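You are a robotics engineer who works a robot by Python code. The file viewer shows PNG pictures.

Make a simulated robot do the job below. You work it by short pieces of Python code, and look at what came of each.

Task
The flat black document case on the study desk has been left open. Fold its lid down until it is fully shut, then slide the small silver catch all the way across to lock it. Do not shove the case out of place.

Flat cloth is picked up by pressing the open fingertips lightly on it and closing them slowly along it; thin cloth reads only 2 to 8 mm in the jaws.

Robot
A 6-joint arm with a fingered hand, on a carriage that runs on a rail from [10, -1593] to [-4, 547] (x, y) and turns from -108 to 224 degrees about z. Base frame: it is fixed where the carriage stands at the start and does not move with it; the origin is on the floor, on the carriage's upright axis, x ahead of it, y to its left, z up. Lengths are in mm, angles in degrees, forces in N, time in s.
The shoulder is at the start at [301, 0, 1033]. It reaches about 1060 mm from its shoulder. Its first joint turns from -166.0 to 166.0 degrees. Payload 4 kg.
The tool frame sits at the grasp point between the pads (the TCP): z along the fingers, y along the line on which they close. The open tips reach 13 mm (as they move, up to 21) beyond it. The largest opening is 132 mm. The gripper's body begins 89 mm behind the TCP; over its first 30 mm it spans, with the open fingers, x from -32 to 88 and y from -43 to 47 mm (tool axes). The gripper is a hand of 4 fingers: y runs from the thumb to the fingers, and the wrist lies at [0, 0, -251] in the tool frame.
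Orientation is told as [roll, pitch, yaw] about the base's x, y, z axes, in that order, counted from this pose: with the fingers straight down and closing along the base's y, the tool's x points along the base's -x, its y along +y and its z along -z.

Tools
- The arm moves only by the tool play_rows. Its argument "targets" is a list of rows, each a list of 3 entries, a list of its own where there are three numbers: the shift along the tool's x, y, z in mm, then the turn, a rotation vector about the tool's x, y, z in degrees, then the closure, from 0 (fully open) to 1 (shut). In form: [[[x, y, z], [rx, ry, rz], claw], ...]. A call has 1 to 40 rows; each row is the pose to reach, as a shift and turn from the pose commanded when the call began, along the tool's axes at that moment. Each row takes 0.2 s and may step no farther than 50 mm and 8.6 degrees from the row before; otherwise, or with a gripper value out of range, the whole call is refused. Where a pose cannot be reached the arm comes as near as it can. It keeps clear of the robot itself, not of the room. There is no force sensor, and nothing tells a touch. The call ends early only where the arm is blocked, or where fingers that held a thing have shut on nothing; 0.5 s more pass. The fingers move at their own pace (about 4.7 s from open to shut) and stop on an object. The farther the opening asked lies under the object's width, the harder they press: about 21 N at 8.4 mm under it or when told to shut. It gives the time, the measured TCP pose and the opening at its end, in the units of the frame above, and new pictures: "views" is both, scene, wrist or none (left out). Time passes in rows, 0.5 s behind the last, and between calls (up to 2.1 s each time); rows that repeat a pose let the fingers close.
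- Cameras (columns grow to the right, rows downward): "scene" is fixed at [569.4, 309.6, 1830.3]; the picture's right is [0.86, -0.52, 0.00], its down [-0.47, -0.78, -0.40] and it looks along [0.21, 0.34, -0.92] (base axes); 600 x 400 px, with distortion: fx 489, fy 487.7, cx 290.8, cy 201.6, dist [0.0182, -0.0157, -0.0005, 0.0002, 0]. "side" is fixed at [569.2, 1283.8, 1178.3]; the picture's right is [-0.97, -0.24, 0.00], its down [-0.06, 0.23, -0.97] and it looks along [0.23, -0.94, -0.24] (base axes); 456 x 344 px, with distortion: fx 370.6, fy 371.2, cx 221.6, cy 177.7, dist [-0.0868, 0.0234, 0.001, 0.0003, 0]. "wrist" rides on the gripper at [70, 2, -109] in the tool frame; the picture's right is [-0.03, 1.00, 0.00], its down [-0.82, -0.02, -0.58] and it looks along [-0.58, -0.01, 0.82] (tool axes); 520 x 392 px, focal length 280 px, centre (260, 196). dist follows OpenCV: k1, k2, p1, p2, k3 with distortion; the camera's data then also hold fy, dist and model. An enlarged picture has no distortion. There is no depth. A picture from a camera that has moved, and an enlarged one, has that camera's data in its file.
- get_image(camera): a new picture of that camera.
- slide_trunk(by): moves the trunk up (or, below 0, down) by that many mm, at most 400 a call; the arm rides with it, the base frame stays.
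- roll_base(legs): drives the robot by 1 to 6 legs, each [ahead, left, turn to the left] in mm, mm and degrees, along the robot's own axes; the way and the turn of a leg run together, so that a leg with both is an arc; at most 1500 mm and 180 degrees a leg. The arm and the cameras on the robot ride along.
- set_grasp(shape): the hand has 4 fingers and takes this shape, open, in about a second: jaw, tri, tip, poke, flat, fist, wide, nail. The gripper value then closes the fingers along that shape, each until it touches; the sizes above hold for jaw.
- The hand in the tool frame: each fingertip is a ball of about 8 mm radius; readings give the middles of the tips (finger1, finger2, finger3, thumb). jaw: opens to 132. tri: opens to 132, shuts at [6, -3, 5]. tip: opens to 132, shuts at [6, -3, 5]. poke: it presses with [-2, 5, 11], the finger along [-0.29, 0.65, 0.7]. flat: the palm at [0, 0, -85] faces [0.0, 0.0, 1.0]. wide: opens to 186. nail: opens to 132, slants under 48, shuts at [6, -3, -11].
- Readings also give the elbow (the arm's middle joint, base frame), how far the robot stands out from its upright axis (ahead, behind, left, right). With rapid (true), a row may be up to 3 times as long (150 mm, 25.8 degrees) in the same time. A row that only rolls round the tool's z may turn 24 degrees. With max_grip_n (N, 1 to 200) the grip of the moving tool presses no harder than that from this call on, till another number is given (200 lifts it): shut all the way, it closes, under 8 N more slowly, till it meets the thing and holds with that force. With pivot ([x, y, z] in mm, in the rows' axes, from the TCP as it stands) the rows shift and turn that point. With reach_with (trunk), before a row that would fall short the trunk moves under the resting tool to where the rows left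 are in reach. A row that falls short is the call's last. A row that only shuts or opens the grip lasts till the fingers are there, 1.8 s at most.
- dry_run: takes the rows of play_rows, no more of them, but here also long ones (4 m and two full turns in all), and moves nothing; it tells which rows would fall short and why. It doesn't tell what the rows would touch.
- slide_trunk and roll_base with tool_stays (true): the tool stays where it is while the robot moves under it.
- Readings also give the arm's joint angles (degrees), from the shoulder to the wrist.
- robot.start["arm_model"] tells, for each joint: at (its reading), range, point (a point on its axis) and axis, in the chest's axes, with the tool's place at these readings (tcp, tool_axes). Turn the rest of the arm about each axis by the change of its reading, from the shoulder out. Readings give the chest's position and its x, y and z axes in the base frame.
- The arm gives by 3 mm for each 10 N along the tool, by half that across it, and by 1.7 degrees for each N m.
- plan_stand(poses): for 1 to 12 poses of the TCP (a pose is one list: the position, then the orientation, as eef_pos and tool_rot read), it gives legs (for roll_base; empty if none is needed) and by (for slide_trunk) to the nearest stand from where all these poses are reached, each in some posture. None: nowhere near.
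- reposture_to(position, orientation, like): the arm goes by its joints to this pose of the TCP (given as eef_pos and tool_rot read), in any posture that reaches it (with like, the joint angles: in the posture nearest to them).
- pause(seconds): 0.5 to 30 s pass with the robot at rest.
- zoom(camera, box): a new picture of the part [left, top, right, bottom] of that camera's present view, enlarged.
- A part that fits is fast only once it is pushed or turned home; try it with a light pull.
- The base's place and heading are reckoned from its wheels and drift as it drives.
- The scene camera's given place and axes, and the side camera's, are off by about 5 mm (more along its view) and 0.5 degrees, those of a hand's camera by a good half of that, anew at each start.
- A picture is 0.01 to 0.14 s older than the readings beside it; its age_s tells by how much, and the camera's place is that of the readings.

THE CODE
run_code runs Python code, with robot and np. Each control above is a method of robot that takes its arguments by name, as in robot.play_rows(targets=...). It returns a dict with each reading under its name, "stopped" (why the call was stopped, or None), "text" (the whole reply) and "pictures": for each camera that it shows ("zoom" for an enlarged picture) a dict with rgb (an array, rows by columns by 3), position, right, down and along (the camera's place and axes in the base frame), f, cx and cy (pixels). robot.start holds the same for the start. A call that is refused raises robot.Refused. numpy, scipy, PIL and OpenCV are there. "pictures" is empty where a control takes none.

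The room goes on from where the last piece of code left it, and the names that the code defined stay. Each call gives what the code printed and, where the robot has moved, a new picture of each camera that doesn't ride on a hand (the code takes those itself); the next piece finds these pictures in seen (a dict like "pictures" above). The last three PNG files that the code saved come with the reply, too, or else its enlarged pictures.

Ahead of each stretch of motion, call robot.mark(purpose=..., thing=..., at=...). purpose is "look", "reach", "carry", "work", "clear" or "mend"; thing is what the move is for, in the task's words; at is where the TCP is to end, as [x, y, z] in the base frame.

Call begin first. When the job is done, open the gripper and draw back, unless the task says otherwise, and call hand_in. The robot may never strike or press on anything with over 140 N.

Request:
begin()

```text
The code runs in /workdir/runs/start0.
clock: 0.0
eef_pos: [566.2, 262.7, 1157.3]
tool_rot: [0.0, 0.0, 0.0]
grip_width: 132.0
shape: jaw
fingertips: [[18.3, 73.1, 5.3], [-18.0, 73.2, 4.8], [-17.5, -73.8, 5.4], [17.6, -74.6, 5.0]]
joint angles: [-44.7, -5.7, 0.0, 109.5, 0.0, 76.2, -45.3]
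elbow: [299.7, -3.5, 1458.1]
trunk travel left (down, up): [-348.0, 280.0]
robot x, y, heading: [-1.7, -0.9, 0.1]
stands out: [622.0, 300.0, 778.0, 1823.0]
chest position: [301.7, -0.2, 1033.8]
chest axes: [[1.0, 0.0, 0.0], [0.0, 1.0, 0.0], [0.0, 0.0, 1.0]]
at 0 s; pictures: scene, side
```

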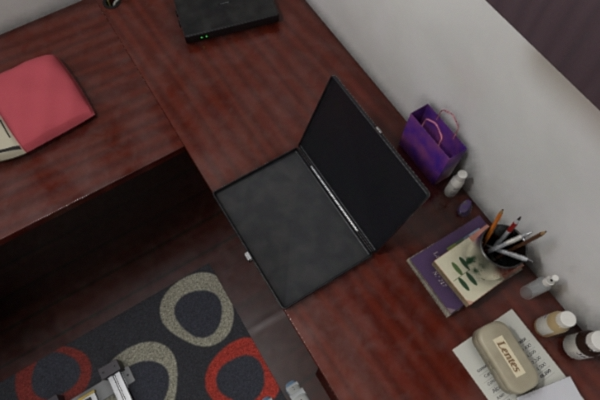

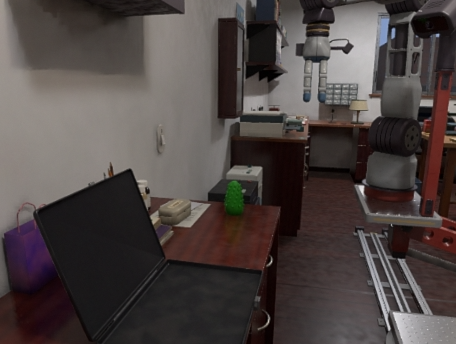

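```python
print(robot.start.keys())
print(robot.start['text'])
print(robot.start['arm_model'])
from PIL import Image
def save(p,name):
    Image.fromarray(np.asarray(p['rgb']).astype(np.uint8)).save(name)
for k,p in robot.start['pictures'].items():
    print(k,{a:b for a,b in p.items() if a!='rgb'})
z1=robot.zoom(camera='scene',box=[190,50,460,330]); 
z2=robot.zoom(camera='side',box=[0,140,300,344])
z3=robot.zoom(camera='scene',box=[215,225,290,290])
for i,z in enumerate([z1,z2,z3]):
    p=z['pictures']['zoom']; print({a:b for a,b in p.items() if a!='rgb'},p['rgb'].shape); save(p,f'z{i}.png')
```

```text
dict_keys(['stopped', 'text', 'clock', 'eef_pos', 'tool_rot', 'grip_width', 'shape', 'fingertips', 'joint angles', 'elbow', 'trunk travel left (down, up)', 'robot x, y, heading', 'stands out', 'chest position', 'chest axes', 'pictures', 'arm_model'])
clock: 0.0
eef_pos: [566.2, 262.7, 1157.3]
tool_rot: [0.0, 0.0, 0.0]
grip_width: 132.0
shape: jaw
fingertips: [[18.3, 73.1, 5.3], [-18.0, 73.2, 4.8], [-17.5, -73.8, 5.4], [17.6, -74.6, 5.0]]
joint angles: [-44.7, -5.7, 0.0, 109.5, 0.0, 76.2, -45.3]
elbow: [299.7, -3.5, 1458.1]
trunk travel left (down, up): [-348.0, 280.0]
robot x, y, heading: [-1.7, -0.9, 0.1]
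stands out: [622.0, 300.0, 778.0, 1823.0]
chest position: [301.7, -0.2, 1033.8]
chest axes: [[1.0, 0.0, 0.0], [0.0, 1.0, 0.0], [0.0, 0.0, 1.0]]
{'at': [-44.67, -5.69, 0.0, 109.47, -0.01, 76.23, -45.33], 'range': [[-164.0, 164.0], [-84.0, 118.0], [0.0, 0.0], [2.0, 147.0], [-164.0, 164.0], [-115.0, 115.0], [-172.0, 172.0]], 'point': [[0.0, 0.0, -162.5], [0.0, 0.0, 0.0], [-9.0, -8.9, 126.6], [-1.5, -1.5, 425.9], [88.3, 87.3, 436.1], [264.9, 261.9, 375.2], [264.9, 261.9, 305.2]], 'axis': [[0.0, 0.0, -1.0], [-0.703, 0.7112, 0.0], [0.0, 0.0, 0.0], [-0.703, 0.7112, 0.0], [0.6907, 0.6828, -0.2382], [-0.703, 0.7112, -0.0001], [0.0, -0.0001, -1.0]], 'slides': [False, False, False, False, False, False, False], 'tcp': [264.9, 261.9, 123.9], 'tool_axes': [[-1.0, 0.0, 0.0], [0.0, 1.0, -0.0001], [0.0, -0.0001, -1.0]]}
scene {'position': array([ 569.4,  309.6, 1830.3]), 'right': array([ 0.8554, -0.518 ,  0.    ]), 'down': array([-0.4749, -0.7841, -0.3995]), 'along': array([ 0.207 ,  0.3417, -0.9167]), 'f': 489.0, 'cx': 290.8, 'cy': 201.6, 'fy': 487.7, 'dist': array([ 0.0182, -0.0157, -0.0005,  0.0002,  0.    ]), 'model': 'radial', 'age_s': 0.09}
wrist {'position': array([ 495.6,  262.6, 1263.7]), 'right': array([0.0266, 0.9997, 0.0012]), 'down': array([ 0.8158, -0.0224,  0.578 ]), 'along': array([ 0.5778, -0.0144, -0.816 ]), 'f': 280.3, 'cx': 260.0, 'cy': 196.0, 'age_s': 0.053}
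side {'position': array([ 569.2, 1283.8, 1178.3]), 'right': array([-0.9713, -0.2379,  0.    ]), 'down': array([-0.0563,  0.2297, -0.9716]), 'along': array([ 0.2311, -0.9437, -0.2365]), 'f': 370.6, 'cx': 221.6, 'cy': 177.7, 'fy': 371.2, 'dist': array([-0.0868,  0.0234,  0.001 ,  0.0003,  0.    ]), 'model': 'radial', 'age_s': 0.09}
{'position': array([ 569.4,  309.6, 1830.3]), 'right': array([ 0.8554, -0.518 ,  0.    ]), 'down': array([-0.4749, -0.7841, -0.3995]), 'along': array([ 0.207 ,  0.3417, -0.9167]), 'f': 690.4, 'cx': 251.8, 'cy': 214.0, 'age_s': 0.09} (396, 600, 3)
{'position': array([ 569.2, 1283.8, 1178.3]), 'right': array([-0.9713, -0.2379,  0.    ]), 'down': array([-0.0563,  0.2297, -0.9716]), 'along': array([ 0.2311, -0.9437, -0.2365]), 'f': 542.1, 'cx': 339.0, 'cy': 75.0, 'age_s': 0.09} (347, 456, 3)
{'position': array([ 569.4,  309.6, 1830.3]), 'right': array([ 0.8554, -0.518 ,  0.    ]), 'down': array([-0.4749, -0.7841, -0.3995]), 'along': array([ 0.207 ,  0.3417, -0.9167]), 'f': 2971.1, 'cx': 532.6, 'cy': -142.7, 'age_s': 0.09} (396, 600, 3)
at 0 s; pictures: z0.png, z1.png, z2.png
```

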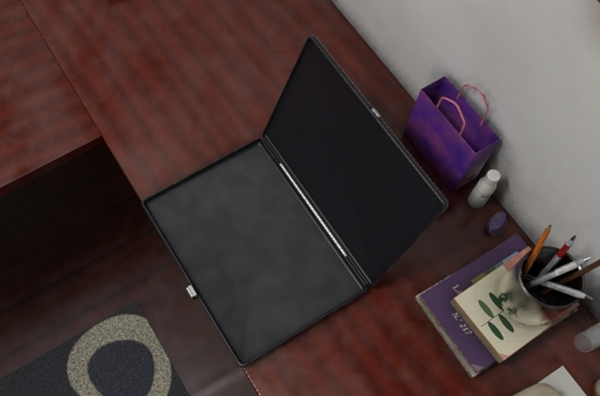

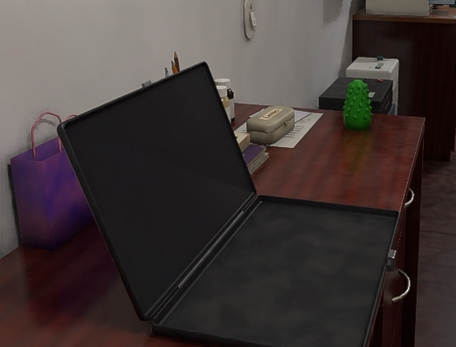

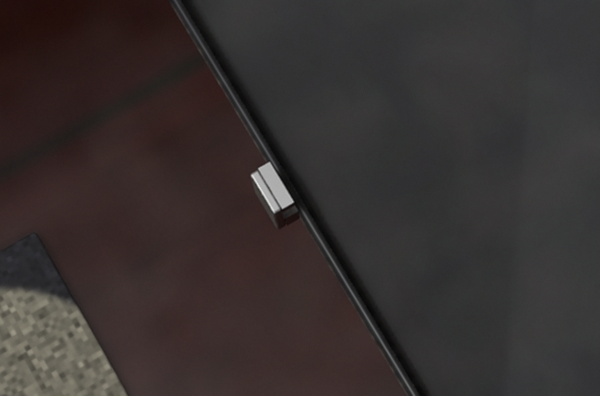

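```python
def Z(cam,box,name=None,gain=1.0,gamma=1.0,up=1):
    p=robot.zoom(camera=cam,box=box)['pictures']['zoom']
    if name:
        a=np.asarray(p['rgb']).astype(float)/255
        a=np.clip(a*gain,0,1)**gamma
        im=Image.fromarray((a*255).astype(np.uint8))
        if up!=1: im=im.resize((int(im.width*up),int(im.height*up)),Image.BICUBIC)
        im.save(name)
    return p
a=Z('side',[232,282,282,320],'a.png',gamma=0.6,up=2)
b=Z('side',[65,165,115,203],'b.png',gamma=0.6,up=2)
c=Z('scene',[350,110,410,150],'c.png',gamma=0.6,up=1.5)
for p in (a,b,c): print(p['f'],p['cx'],p['cy'],p['rgb'].shape)
```

```text
3273.6 -88.6 -925.2 (347, 456, 3)
3268.0 1403.2 117.7 (347, 456, 3)
4825.8 -579.4 905.2 (396, 600, 3)
at 0 s; pictures: a.png, b.png, c.png
```

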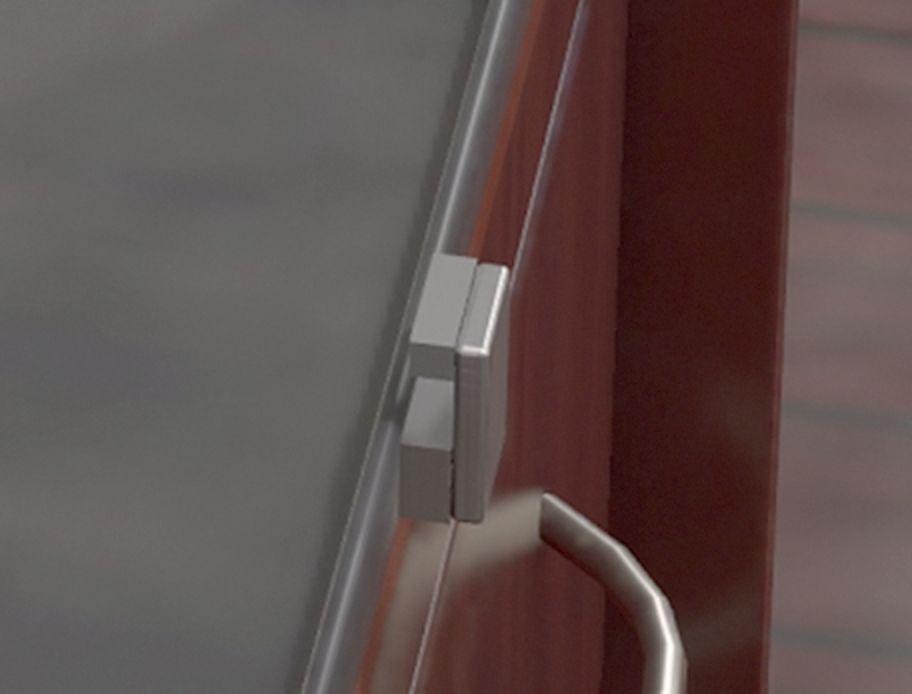

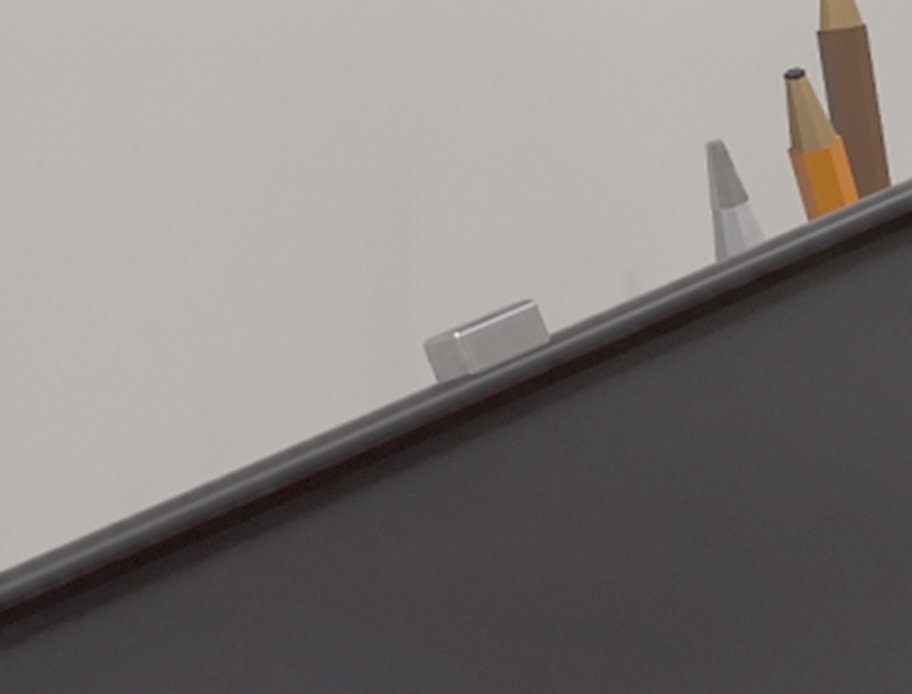

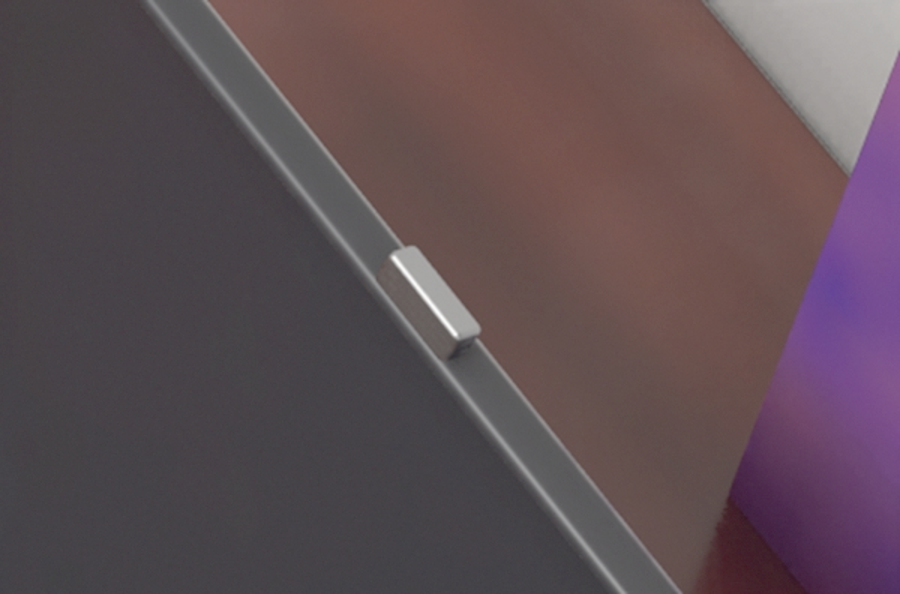

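```python
def ray(p,u,v,up=1):
    u=(u+0.5)/up-0.5; v=(v+0.5)/up-0.5
    if 'dist' in p:
        import cv2
        K=np.array([[p['f'],0,p['cx']],[0,p['fy'],p['cy']],[0,0,1]])
        x,y=cv2.undistortPoints(np.array([[[u,v]]],float),K,np.array(p['dist']))[0,0]
    else:
        x=(u-p['cx'])/p['f']; y=(v-p['cy'])/p['f']
    d=np.array(p['along'])+x*np.array(p['right'])+y*np.array(p['down'])
    return np.array(p['position'],float),d/np.linalg.norm(d)
def tri(*rs):
    A=np.zeros((3,3));B=np.zeros(3)
    for o,d in rs:
        M=np.eye(3)-np.outer(d,d);A+=M;B+=M@o
    X=np.linalg.solve(A,B)
    return X.round(1),[round(float(np.linalg.norm(np.cross(X-o,d))),1) for o,d in rs]
def onz(r,z):
    o,d=r; return (o+d*(z-o[2])/d[2]).round(1)
def proj(p,X):
    v=np.array(X,float)-p['position']; x=v@p['right']/(v@p['along']); y=v@p['down']/(v@p['along'])
    if 'dist' in p:
        k1,k2,p1,p2,k3=p['dist']; r2=x*x+y*y; s=1+k1*r2+k2*r2*r2
        x,y=x*s+2*p1*x*y+p2*(r2+2*x*x), y*s+p1*(r2+2*y*y)+2*p2*x*y
        return np.array([p['cx']+p['f']*x,p['cy']+p['fy']*y])
    return np.array([p['cx']+p['f']*x,p['cy']+p['f']*y])
from PIL import ImageDraw
def mosaic(ps,name,gamma=0.55,cols=3):
    w=max(p['rgb'].shape[1] for p in ps);h=max(p['rgb'].shape[0] for p in ps)
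    rows=(len(ps)+cols-1)//cols
    im=Image.new('RGB',(w*cols,h*rows))
    for i,p in enumerate(ps):
        a=(np.asarray(p['rgb'])/255.)**gamma
        im.paste(Image.fromarray((a*255).astype(np.uint8)),((i%cols)*w,(i//cols)*h))
    im.save(name); return w,h
sc=[(215,193),(285,308),(299,147),(374,251),(333,76),(428,195)]
S=[Z('scene',[u-24,v-16,u+24,v+16]) for u,v in sc]
sd=[(263,272),(166,262),(96,326),(36,211),(131,170),(250,328)]
D=[Z('side',[u-21,v-16,u+21,v+16]) for u,v in sd]
print(mosaic(S,'a.png',cols=2),mosaic(D,'b.png'))
```

```text
(600, 396) (456, 347)
at 0 s; pictures: a.png, b.png
```

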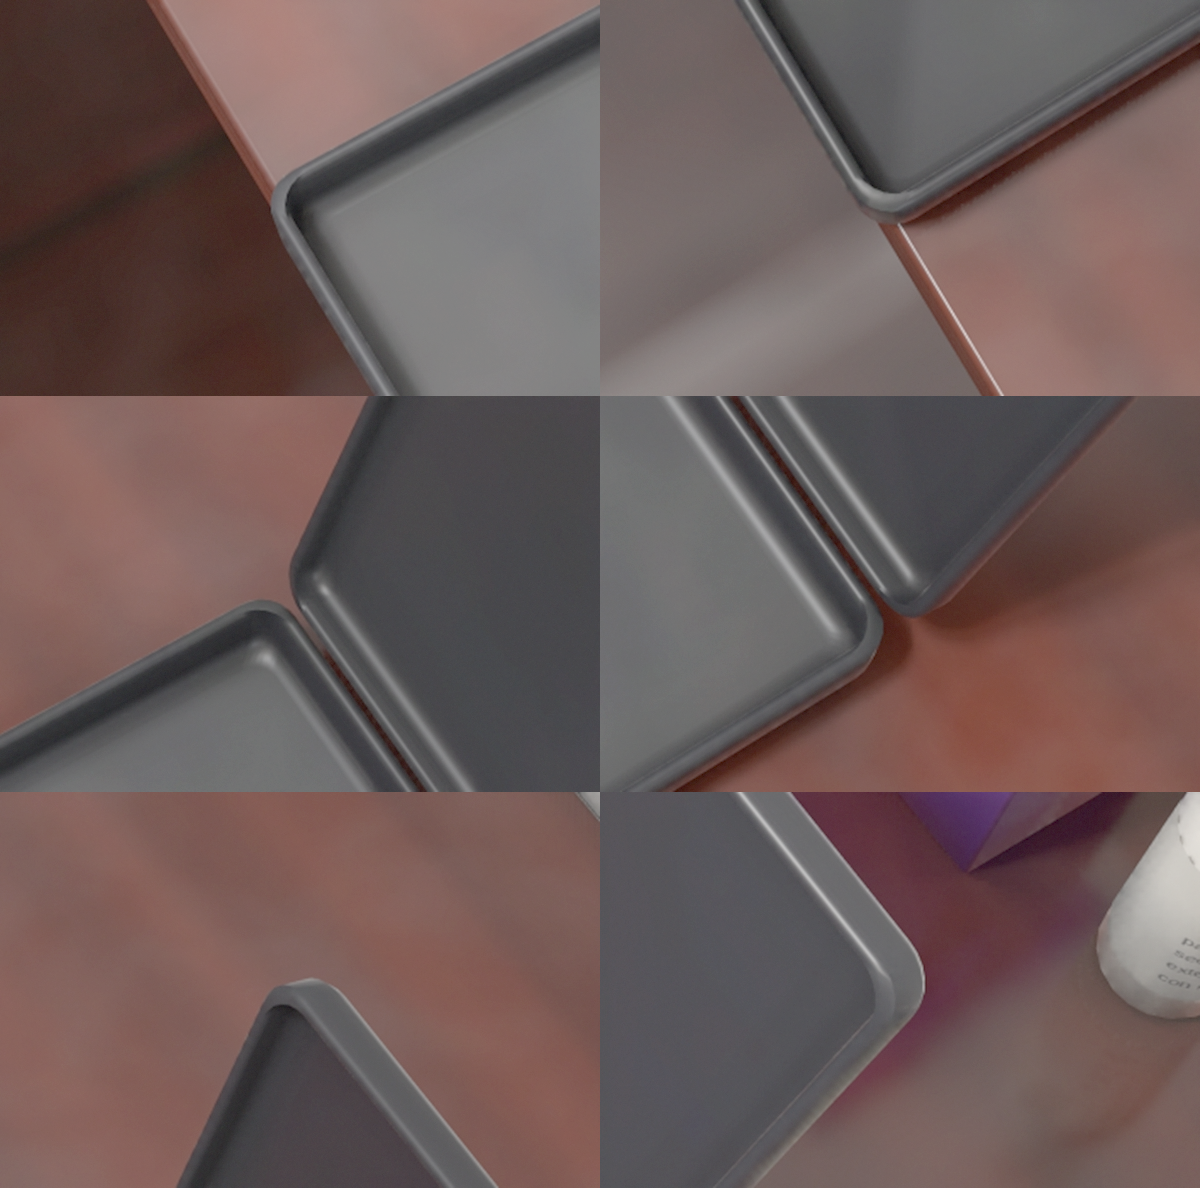

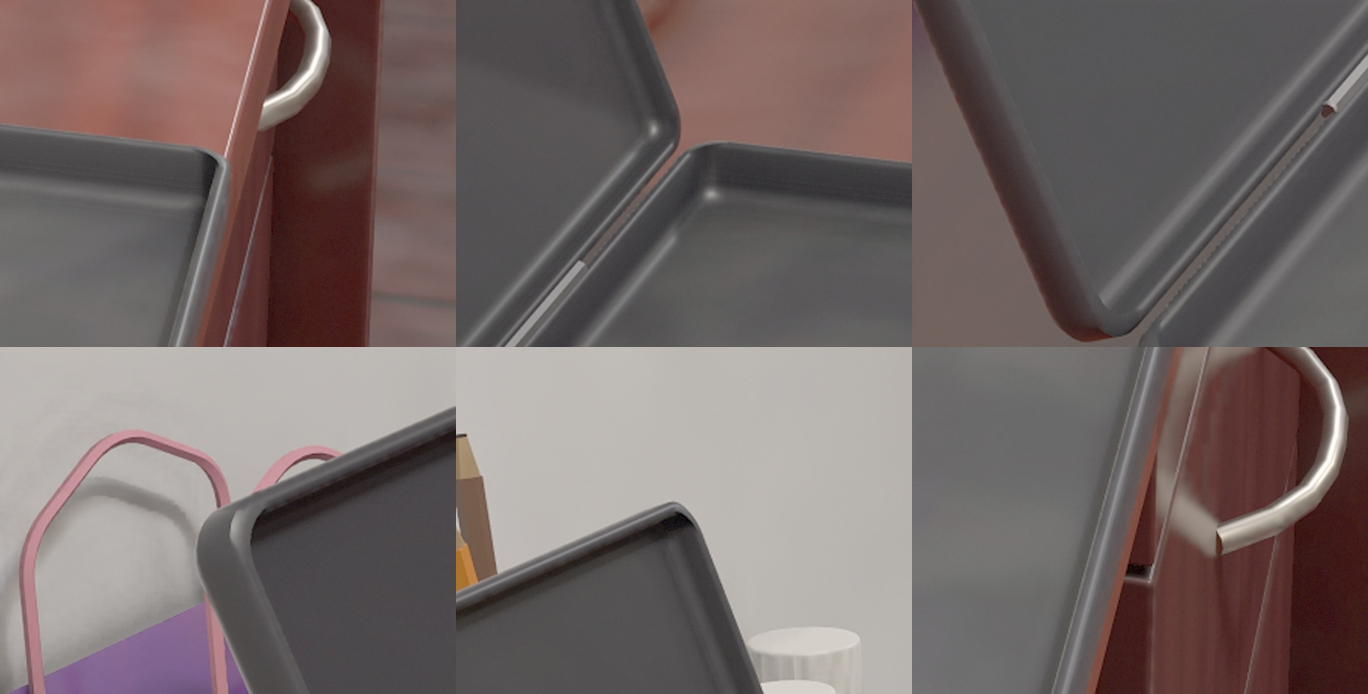

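```python
print('front -y',tri(ray(S[1],280,203),ray(D[0],215,153)))
print('back -y',tri(ray(S[3],270,640-396),ray(D[1],705-456,145)))
print('lid top +y',tri(ray(S[4],283,997-792),ray(D[3],242,515-347)))
print('lid top -y',tri(ray(S[5],285,995-792),ray(D[4],682-456,508-347)))
print('lid bot -y',tri(ray(S[3],312,603-396),ray(D[1],675-456,135)))
print('lid bot +y',tri(ray(S[2],296,580-396),ray(D[2],1115-912,322)))
pz=z3['pictures']['zoom']
print('catch top inner +y',tri(ray(pz,270,163),ray(a,411,344,2)))
print('catch top inner -y',tri(ray(pz,294,203),ray(a,436,254,2)))
print('catch top outer +y',tri(ray(pz,251,174),ray(a,490,352,2)))
print('catch top outer -y',tri(ray(pz,274,213),ray(a,509,267,2)))
print('tab top +y inner',tri(ray(c,392,254,1.5),ray(b,456,333,2)))
print('tab top -y inner',tri(ray(c,459,341,1.5),ray(b,534,301,2)))
for i,(u,v) in enumerate([(283,195),(280,203),(270,605-396),(270,640-396)]):
    print(i,[onz(ray(S[i],u,v),z) for z in (775,785)])
h1=Z('scene',[295,150,370,240],'a.png',gamma=0.55,up=1.6)
w=robot.start['pictures']['wrist']; save(w,'b.png')
h2=Z('side',[0,150,150,344],'c.png',gamma=0.55,up=2)
```

```text
front -y (array([664.8, 498.4, 765.1]), [0.1, 0.1])
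back -y (array([898.5, 499. , 765.2]), [0.2, 0.2])
lid top +y (array([981.6, 823.8, 992. ]), [0.6, 0.6])
lid top -y (array([984.1, 500.9, 991. ]), [0.0, 0.0])
lid bot -y (array([906.9, 500. , 767.7]), [1.3, 1.3])
lid bot +y (array([903.7, 824.2, 769.8]), [0.5, 0.5])
catch top inner +y (array([659.5, 647.4, 775.6]), [0.7, 0.7])
catch top inner -y (array([659.6, 629.3, 775.8]), [0.8, 0.8])
catch top outer +y (array([651.2, 647.2, 775.8]), [1.0, 1.0])
catch top outer -y (array([651.3, 629.8, 775.7]), [0.8, 0.8])
tab top +y inner (array([985.6, 670.2, 998.3]), [0.3, 0.3])
tab top -y inner (array([985.7, 654.6, 998. ]), [0.1, 0.1])
0 [array([663. , 817.3, 775. ]), array([662.1, 812.5, 785. ])]
1 [array([664.1, 496.6, 775. ]), array([663.2, 494.8, 785. ])]
2 [array([895.1, 819.7, 775. ]), array([892. , 814.9, 785. ])]
3 [array([895.3, 497.2, 775. ]), array([892.2, 495.5, 785. ])]
at 0 s; pictures: a.png, b.png, c.png
```

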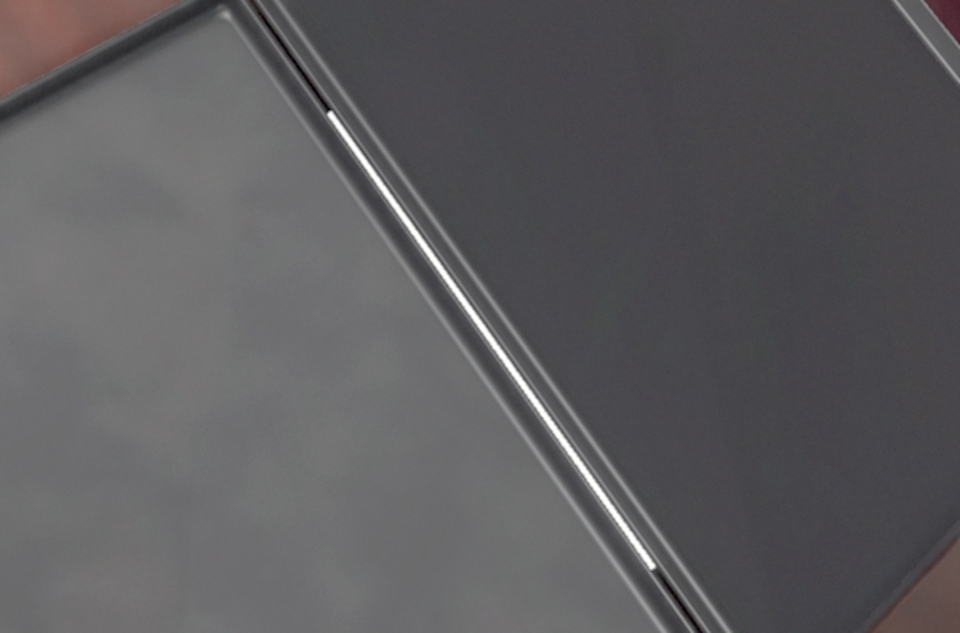

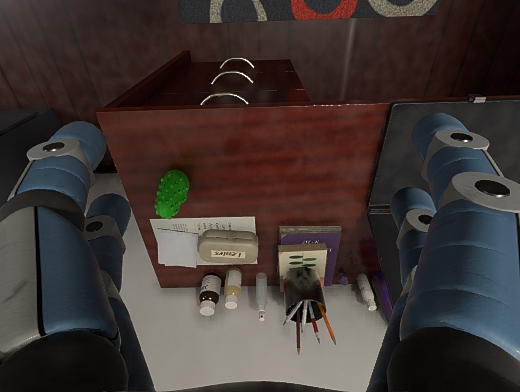

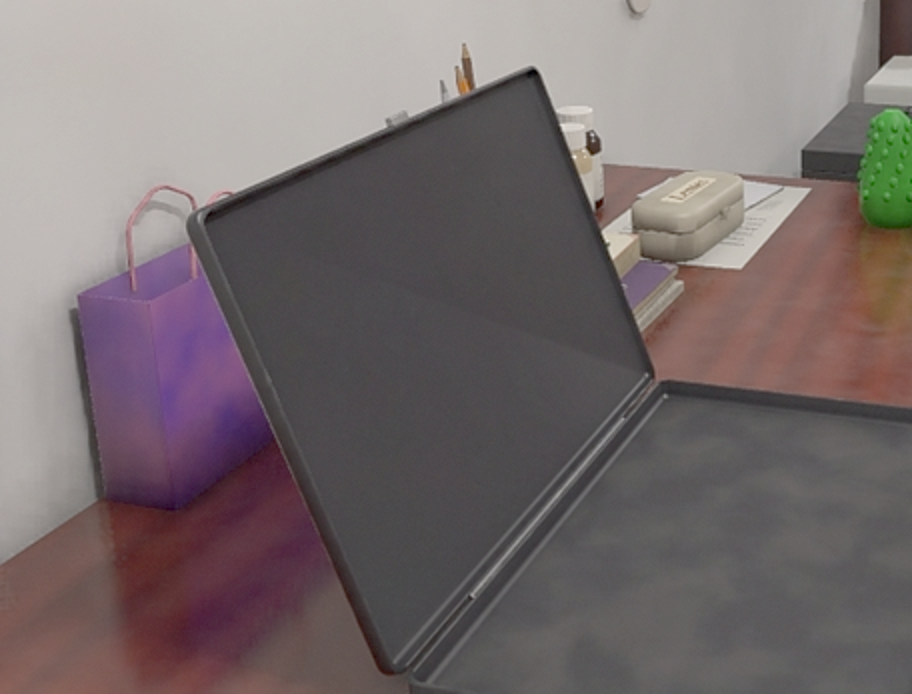

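```python
PS=robot.start['pictures']['scene'];PD=robot.start['pictures']['side']
o,d1=ray(PS,487,0);_,d2=ray(PS,599,112);n=np.cross(d1,d2)
for uv in [(184,13),(184,0)]:
    o2,d=ray(PD,*uv);t=((o-o2)@n)/(d@n);print('shelf',o2+t*d)
print('bag top',tri(ray(PS,412,113),ray(h2,152,302,2)),tri(ray(PS,427,104),ray(h2,80,296,2)))
print('hinge +y',tri(ray(h1,331,112,1.6),ray(D[2],1328-912,109)))
print('hinge -y',tri(ray(h1,653,569,1.6),ray(D[1],583-456,264)))
print('wall',onz(ray(PS,305,0),750),onz(ray(PS,400,112),750))
Z('side',[270,0,370,110],'a.png',gamma=0.7,up=2)
Z('side',[0,0,260,180],'b.png',gamma=0.7,up=2)
wz=Z('wrist',[440,75,515,130],'c.png',gamma=0.7,up=2)
print(proj(wz,[651.2,647.2,775.8])*2,proj(wz,[651.3,629.8,775.7])*2,proj(wz,[659.6,629.3,775.8])*2)
```

```text
shelf [ 978.50154851  111.07007485 1410.97434988]
shelf [ 955.51539714  175.17579057 1435.17844282]
bag top (array([1131.8,  706.1,  887.3]), [1.3, 1.3]) (array([1177.8,  709.1,  886.9]), [0.2, 0.2])
hinge +y (array([901.3, 761.6, 767.1]), [0.5, 0.5])
hinge -y (array([901.6, 563. , 767.5]), [0.5, 0.5])
wall [1183.3 1242.9  750. ] [1190.3  783.5  750. ]
[630.38045273 369.82593809] [487.84161125 374.22003506] [456.72602128 441.47936765]
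at 0 s; pictures: a.png, b.png, c.png
```

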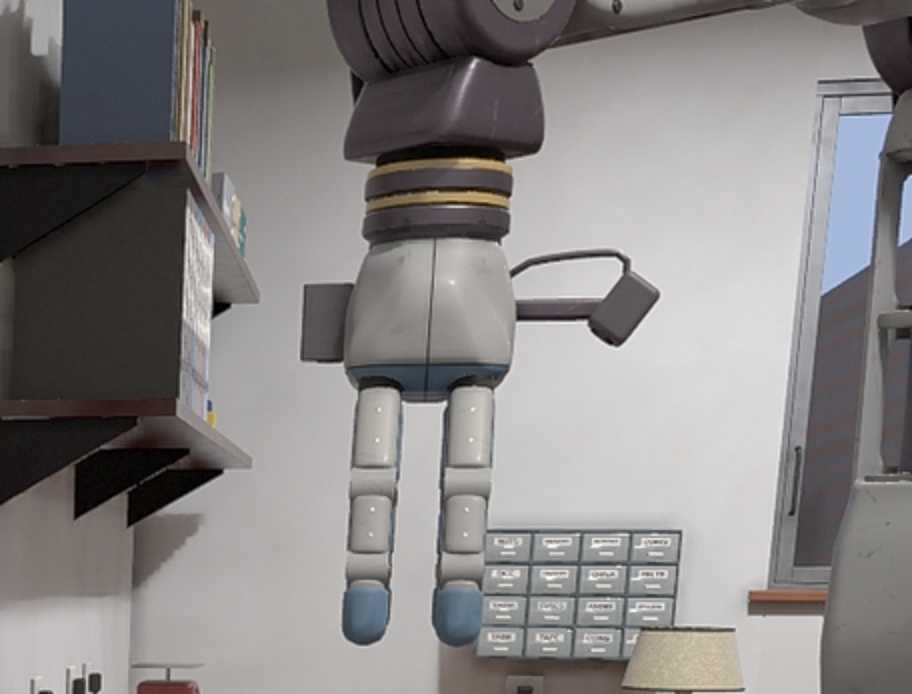

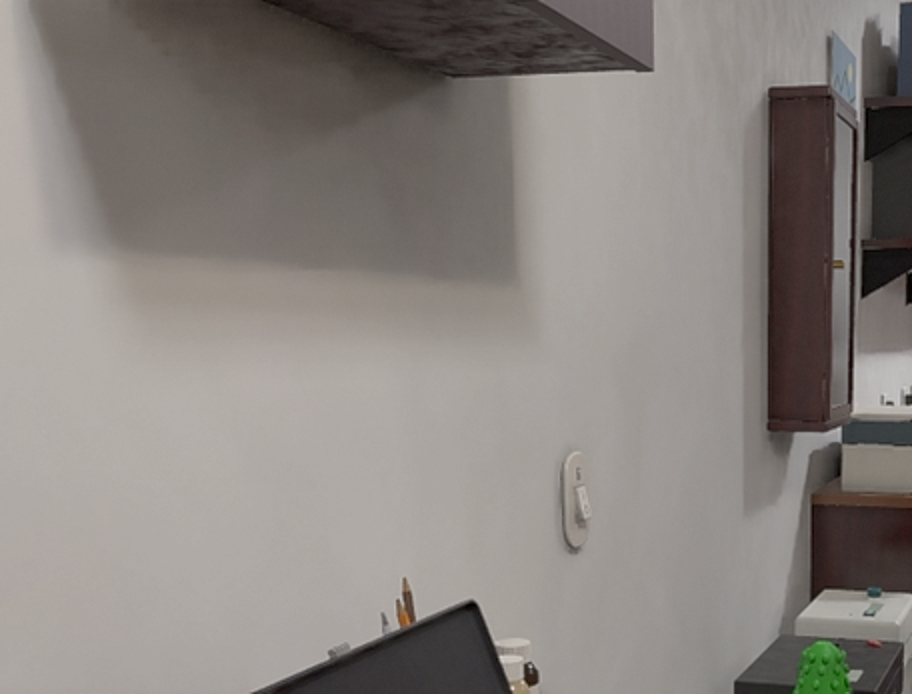

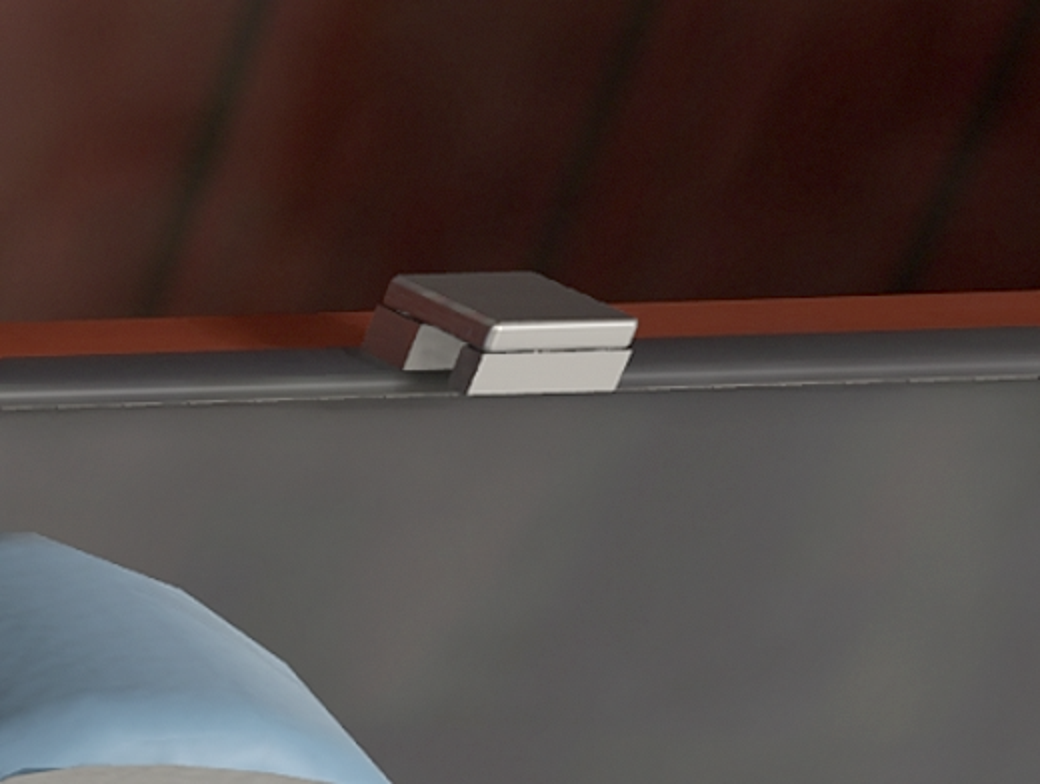

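```python
from scipy.spatial.transform import Rotation as Rot, Slerp
R0=np.diag([-1.,1,-1])
def Rof(rpy): return Rot.from_euler('xyz',rpy,degrees=True).as_matrix()@R0
def rpyof(R): return Rot.from_matrix(R@R0.T).as_euler('xyz',degrees=True)
def Rt(al): # closing along base x, fingers tilted toward +x by al
    return Rot.from_euler('y',-al,degrees=True).as_matrix()@Rof([0,0,-90])
print(Rt(30).round(2),rpyof(Rt(30)))
poses=[[980,595,1040,*rpyof(Rt(0))],[980,595,970,*rpyof(Rt(0))],[700,595,870,*rpyof(Rt(40))],[665,595,765,*rpyof(Rt(35))]]
print(robot.plan_stand(poses=[[float(x) for x in p] for p in poses])['text'])
robot.mark(purpose='reach',thing='lid of the document case',at=[564,603,1157])
r=robot.roll_base(legs=[[0,340,0]])
print(r['text'])
wp1=robot.get_image(camera='wrist')['pictures']['wrist'];save(wp1,'a.png')
```

```text
[[-0.    0.87  0.5 ]
 [ 1.    0.    0.  ]
 [-0.    0.5  -0.87]] [ 30.   0. -90.]
legs: [[-2.4, 381.2, 0.0]]
by: 0.0
clock: 2.3
eef_pos: [562.8, 599.2, 1156.7]
tool_rot: [0.0, 0.0, 0.5]
grip_width: 132.0
shape: jaw
fingertips: [[18.3, 73.1, 5.3], [-18.0, 73.2, 4.8], [-17.5, -73.8, 5.4], [17.6, -74.6, 5.0]]
joint angles: [-44.7, -5.7, 0.0, 109.5, 0.0, 76.2, -45.3]
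elbow: [298.2, 332.8, 1458.1]
trunk travel left (down, up): [-348.0, 280.0]
robot x, y, heading: [-0.4, 332.3, 0.1]
stands out: [622.0, 300.0, 444.0, 2156.0]
chest position: [299.2, 335.5, 1033.6]
chest axes: [[1.0, 0.0068, 0.0], [-0.0068, 1.0, 0.0], [0.0, 0.0, 1.0]]
at 2 s; pictures: scene, side, a.png
```

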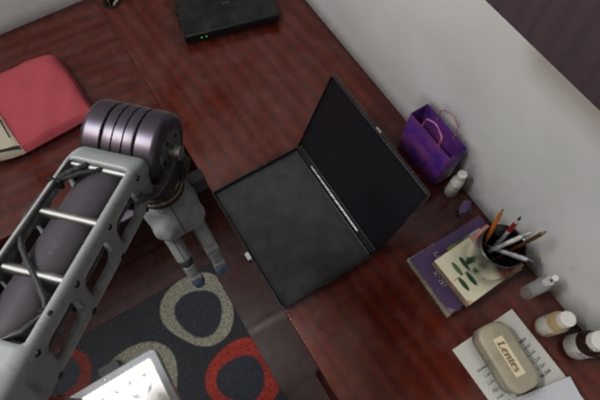

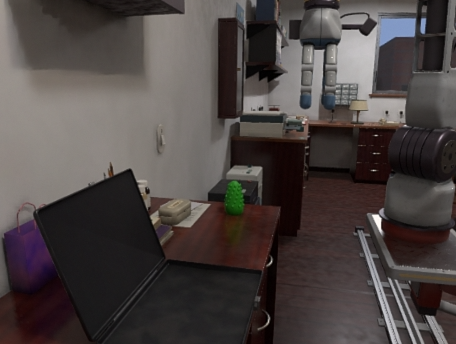

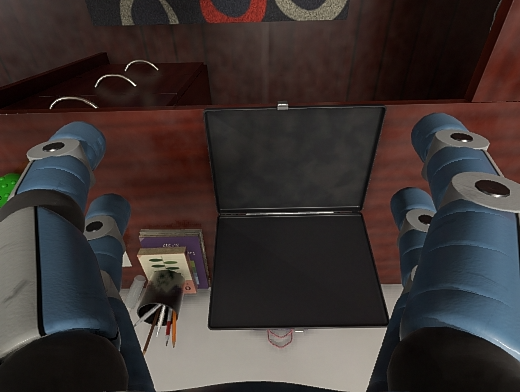

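```python
def tips(r):
    R=Rof(r['tool_rot']);return np.array(r['eef_pos'])+np.array(r['fingertips'])@R.T
def overlay(p,name,pts=(),balls=(),gamma=0.6,up=2,lines=()):
    a=(np.asarray(p['rgb'])/255.)**gamma
    im=Image.fromarray((a*255).astype(np.uint8));im=im.resize((int(im.width*up),int(im.height*up)),Image.BICUBIC)
    d=ImageDraw.Draw(im)
    P=lambda X:(proj(p,X)+0.5)*up-0.5
    for X in pts:
        u,v=P(X);d.line([u-5,v,u+5,v],fill='lime');d.line([u,v-5,u,v+5],fill='lime')
    for X in balls:
        u,v=P(X);rr=8*p['f']*up/((np.array(X)-p['position'])@p['along']);d.ellipse([u-rr,v-rr,u+rr,v+rr],outline='yellow')
    for A,B in lines:
        d.line([*P(A),*P(B)],fill='cyan')
    im.save(name)
def Zat(cam,X,half,full=None):
    P={'scene':PS,'side':PD}.get(cam) or full or robot.get_image(camera='wrist')['pictures']['wrist']
    u,v=proj(P,X);H,W=P['rgb'].shape[:2];hv=half*H/W
    u=np.clip(u,half,W-half);v=np.clip(v,hv,H-hv)
    return Z(cam,[int(round(x)) for x in (u-half,v-hv,u+half,v+hv)])
T=tips(r);print(T)
s1=Zat('scene',T.mean(0),80);s2=Zat('side',T.mean(0),35)
overlay(s1,'a.png',balls=T,up=1.6);overlay(s2,'b.png',balls=T)
K=[[664.8,498.4,765.1],[898.5,499,765.2],[981.6,823.8,992],[984.1,500.9,991],[651.2,647.2,775.8],[651.3,629.8,775.7],[985.6,670.2,998.3],[985.7,654.6,998],[901.3,761.6,767.1],[901.6,563,767.5]]
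w1=Z('wrist',[140,95,460,340]);overlay(w1,'c.png',pts=K,up=2.5)
wc1=Zat('wrist',[655,638,770],30)
```

```text
[[ 543.86278706  672.13752098 1151.4       ]
 [ 580.16053222  672.55429041 1151.9       ]
 [ 580.94335197  525.55552445 1151.3       ]
 [ 545.8516697   524.44925351 1151.7       ]]
at 2 s; pictures: a.png, b.png, c.png
```

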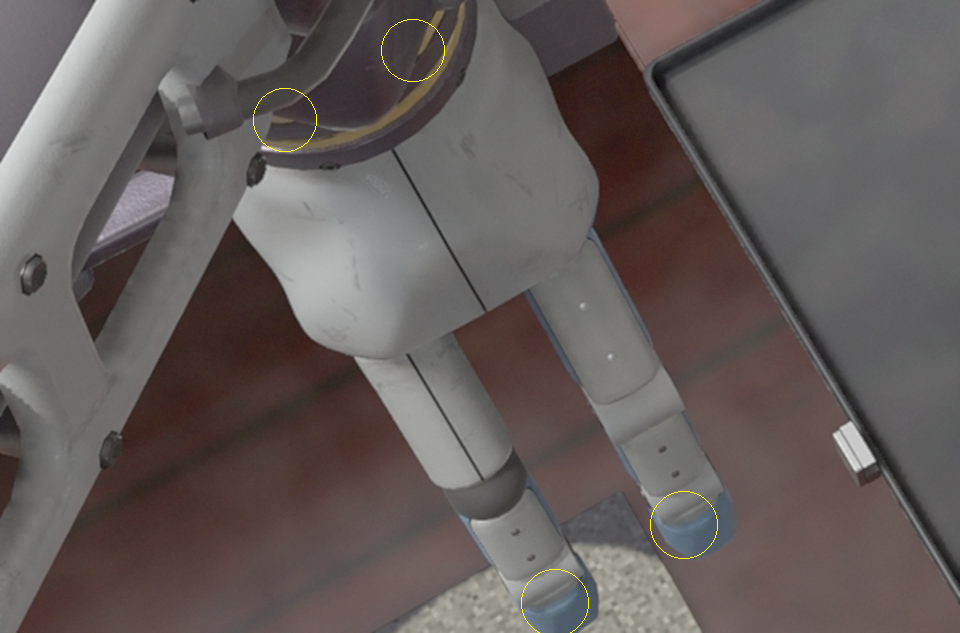

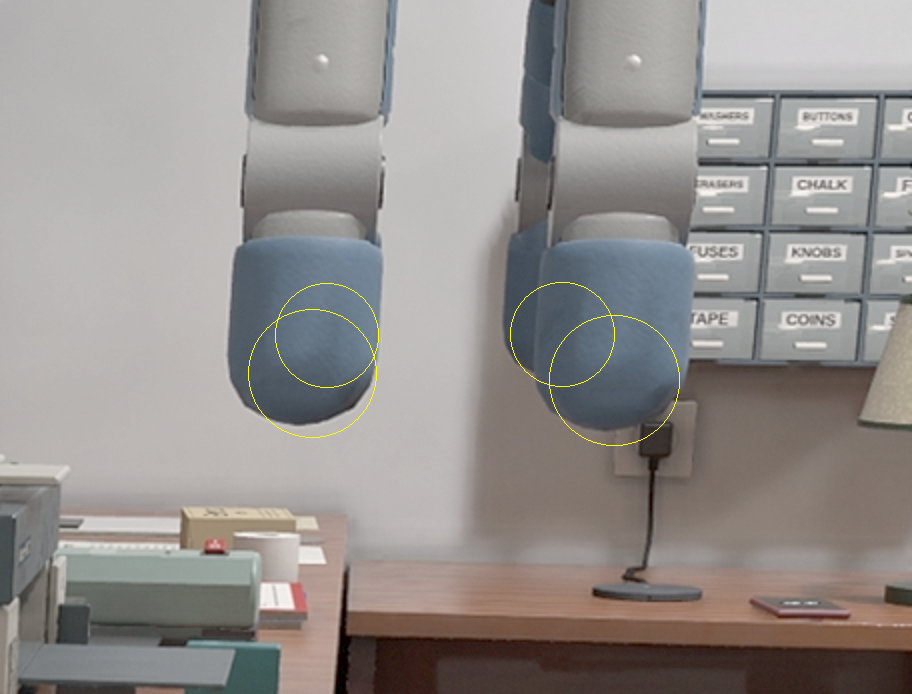

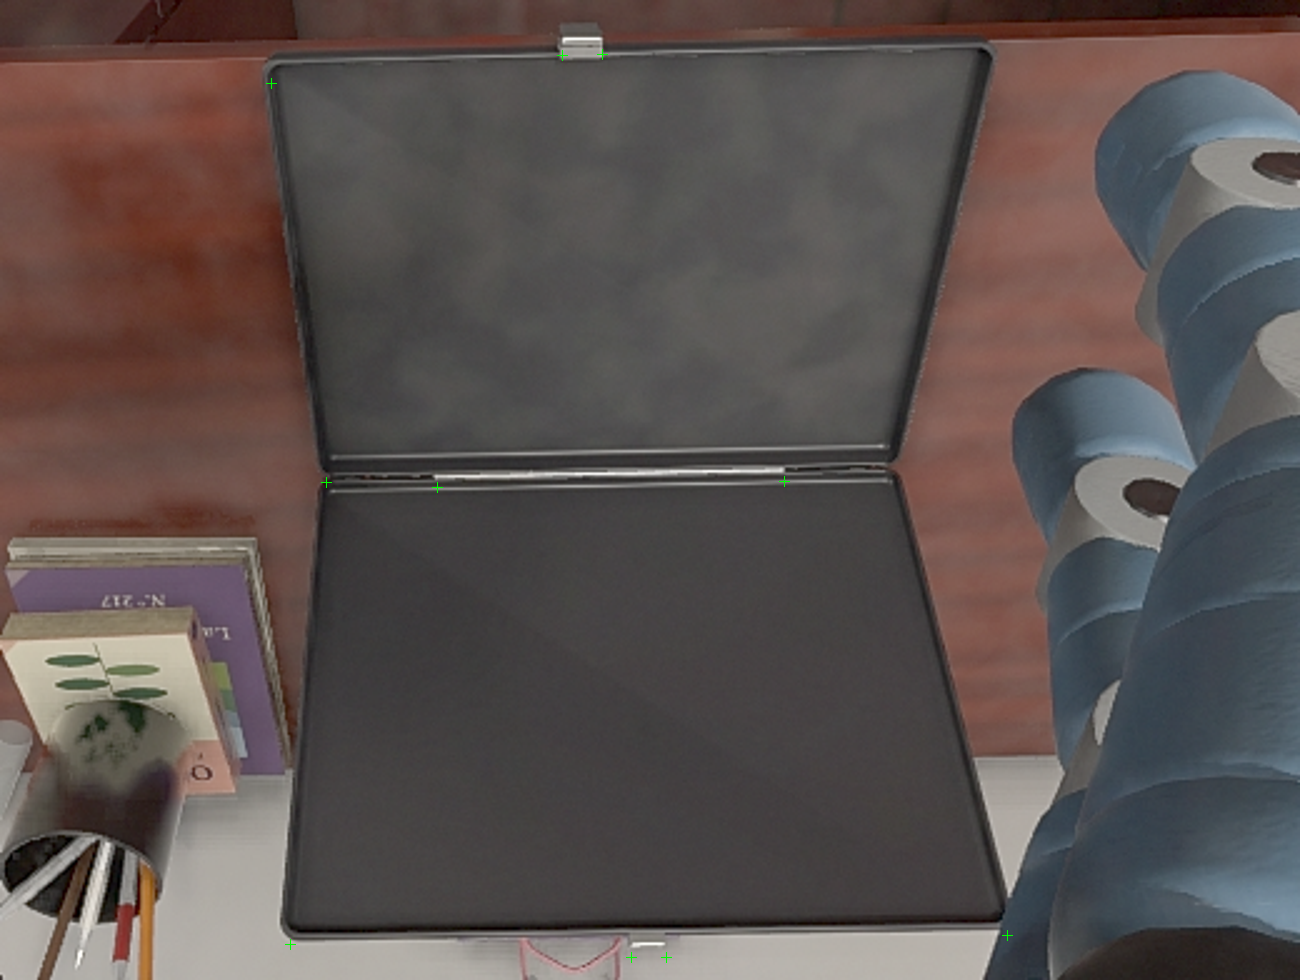

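```python
cmd={'p':np.array(r['eef_pos'],float),'R':Rof(r['tool_rot']),'c':0.0}
def rows_of(poses):
    out=[]
    for p,R,cl in poses:
        s=cmd['R'].T@(np.array(p)-cmd['p']);rv=Rot.from_matrix(cmd['R'].T@R).as_rotvec(degrees=True)
        out.append([[float(x) for x in s],[float(x) for x in rv],float(cl)])
    return out
def play(poses,**kw):
    global r
    r=robot.play_rows(targets=rows_of(poses),**kw)
    p,R,cl=poses[-1];cmd.update(p=np.array(p,float),R=R,c=cl)
    print(r['text']);print('cmd',cmd['p'].round(1),rpyof(R).round(1),'stopped',r['stopped'])
    return r
def ease(n): 
    t=np.arange(1,n+1)/n;return 0.5*t+0.5*(3*t*t-2*t**3)
def path(p1,R1,c1,n,via=None):
    sl=Slerp([0,1],Rot.from_matrix([cmd['R'],R1]));p0=cmd['p'];p1=np.array(p1,float);out=[]
    via=(p0+p1)/2 if via is None else np.array(via,float)
    for s in np.clip(ease(n),0,1):
        out.append(((1-s)**2*p0+2*s*(1-s)*via+s*s*p1,sl(s).as_matrix(),c1))
    return out
P=path([979,592,1036],Rt(0),0.6,16,via=[840,595,1075])
print(robot.dry_run(targets=rows_of(P))['text'])
o,d=ray(Z('side',[0,0,260,180]),450,76,2);print('shelf back',o+d*(1192-o[0])/d[0])
print([p[0].round().tolist() for p in P])
```

```text
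every row is in reach
fingertips at the last pose, as now bent (base frame): [[1053.0, 609.0, 1032.0], [1052.0, 573.0, 1032.0], [904.0, 573.0, 1032.0], [905.0, 609.0, 1032.0]]
shelf back [1192.           94.79074587 1416.98242078]
[[583.0, 599.0, 1151.0], [608.0, 599.0, 1143.0], [638.0, 598.0, 1135.0], [670.0, 598.0, 1125.0], [703.0, 597.0, 1115.0], [738.0, 596.0, 1105.0], [772.0, 596.0, 1095.0], [805.0, 595.0, 1086.0], [837.0, 595.0, 1077.0], [866.0, 594.0, 1068.0], [893.0, 594.0, 1060.0], [917.0, 593.0, 1054.0], [937.0, 593.0, 1048.0], [955.0, 593.0, 1043.0], [969.0, 592.0, 1039.0], [979.0, 592.0, 1036.0]]
at 2 s; pictures: scene, side, 035_zoom.png
```

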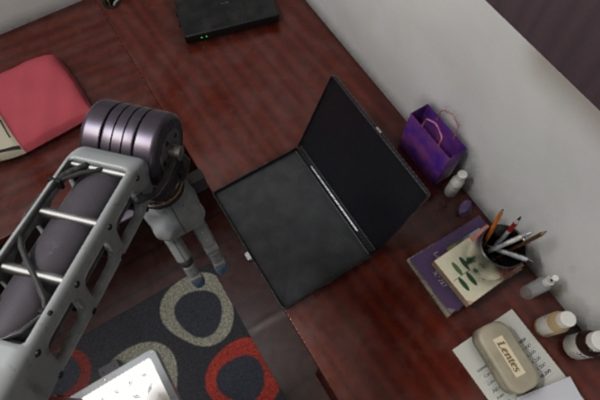

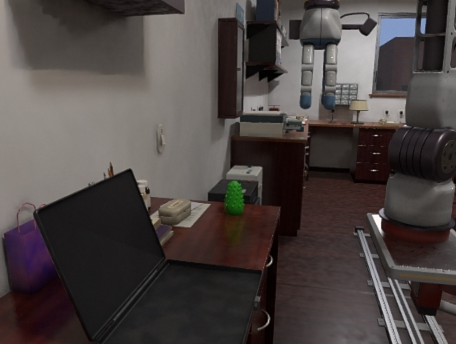

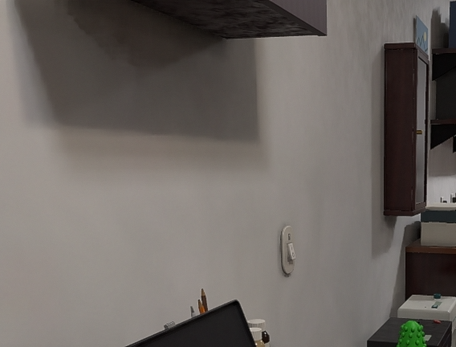

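```python
robot.mark(purpose='reach',thing='lid of the document case',at=[979,592,1036])
play(P,views='wrist')
T=tips(r);print(T)
wp2=r['pictures']['wrist']
overlay(wp2,'a.png',pts=K,balls=T)
s2=Zat('side',T.mean(0)+[0,0,20],70);overlay(s2,'b.png',balls=T,pts=K)
s1=Zat('scene',T.mean(0),60);overlay(s1,'c.png',balls=T,pts=K,up=1.6)
```

```text
clock: 5.9
eef_pos: [978.0, 593.1, 1038.1]
tool_rot: [-0.2, 0.1, -90.1]
grip_width: 52.2
shape: jaw
fingertips: [[18.6, 34.1, 4.7], [-18.3, 34.3, 5.6], [-18.3, -34.2, 4.7], [18.8, -34.0, 5.7]]
joint angles: [-20.3, 49.6, 0.0, 44.6, 0.2, 85.9, 20.6]
elbow: [626.8, 460.3, 1277.3]
joints allow a turn about the tool's z of: [150.0, -190.0]
trunk travel left (down, up): [-348.0, 280.0]
robot x, y, heading: [-0.7, 332.6, 0.1]
stands out: [1050.0, 300.0, 443.0, 2157.0]
chest position: [299.0, 336.8, 1033.7]
chest axes: [[1.0, 0.0069, 0.0], [-0.0069, 1.0, 0.0], [0.0, 0.0, 1.0]]
cmd [ 979.  592. 1036.] [  0.   0. -90.] stopped None
[[1012.11581202  611.64886737 1033.31346787]
 [1012.24826914  574.75020819 1032.34837398]
 [ 943.7519289   574.86776887 1033.48747638]
 [ 944.01319137  611.96905942 1032.55153755]]
at 6 s; pictures: scene, side, a.png, b.png, c.png
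```

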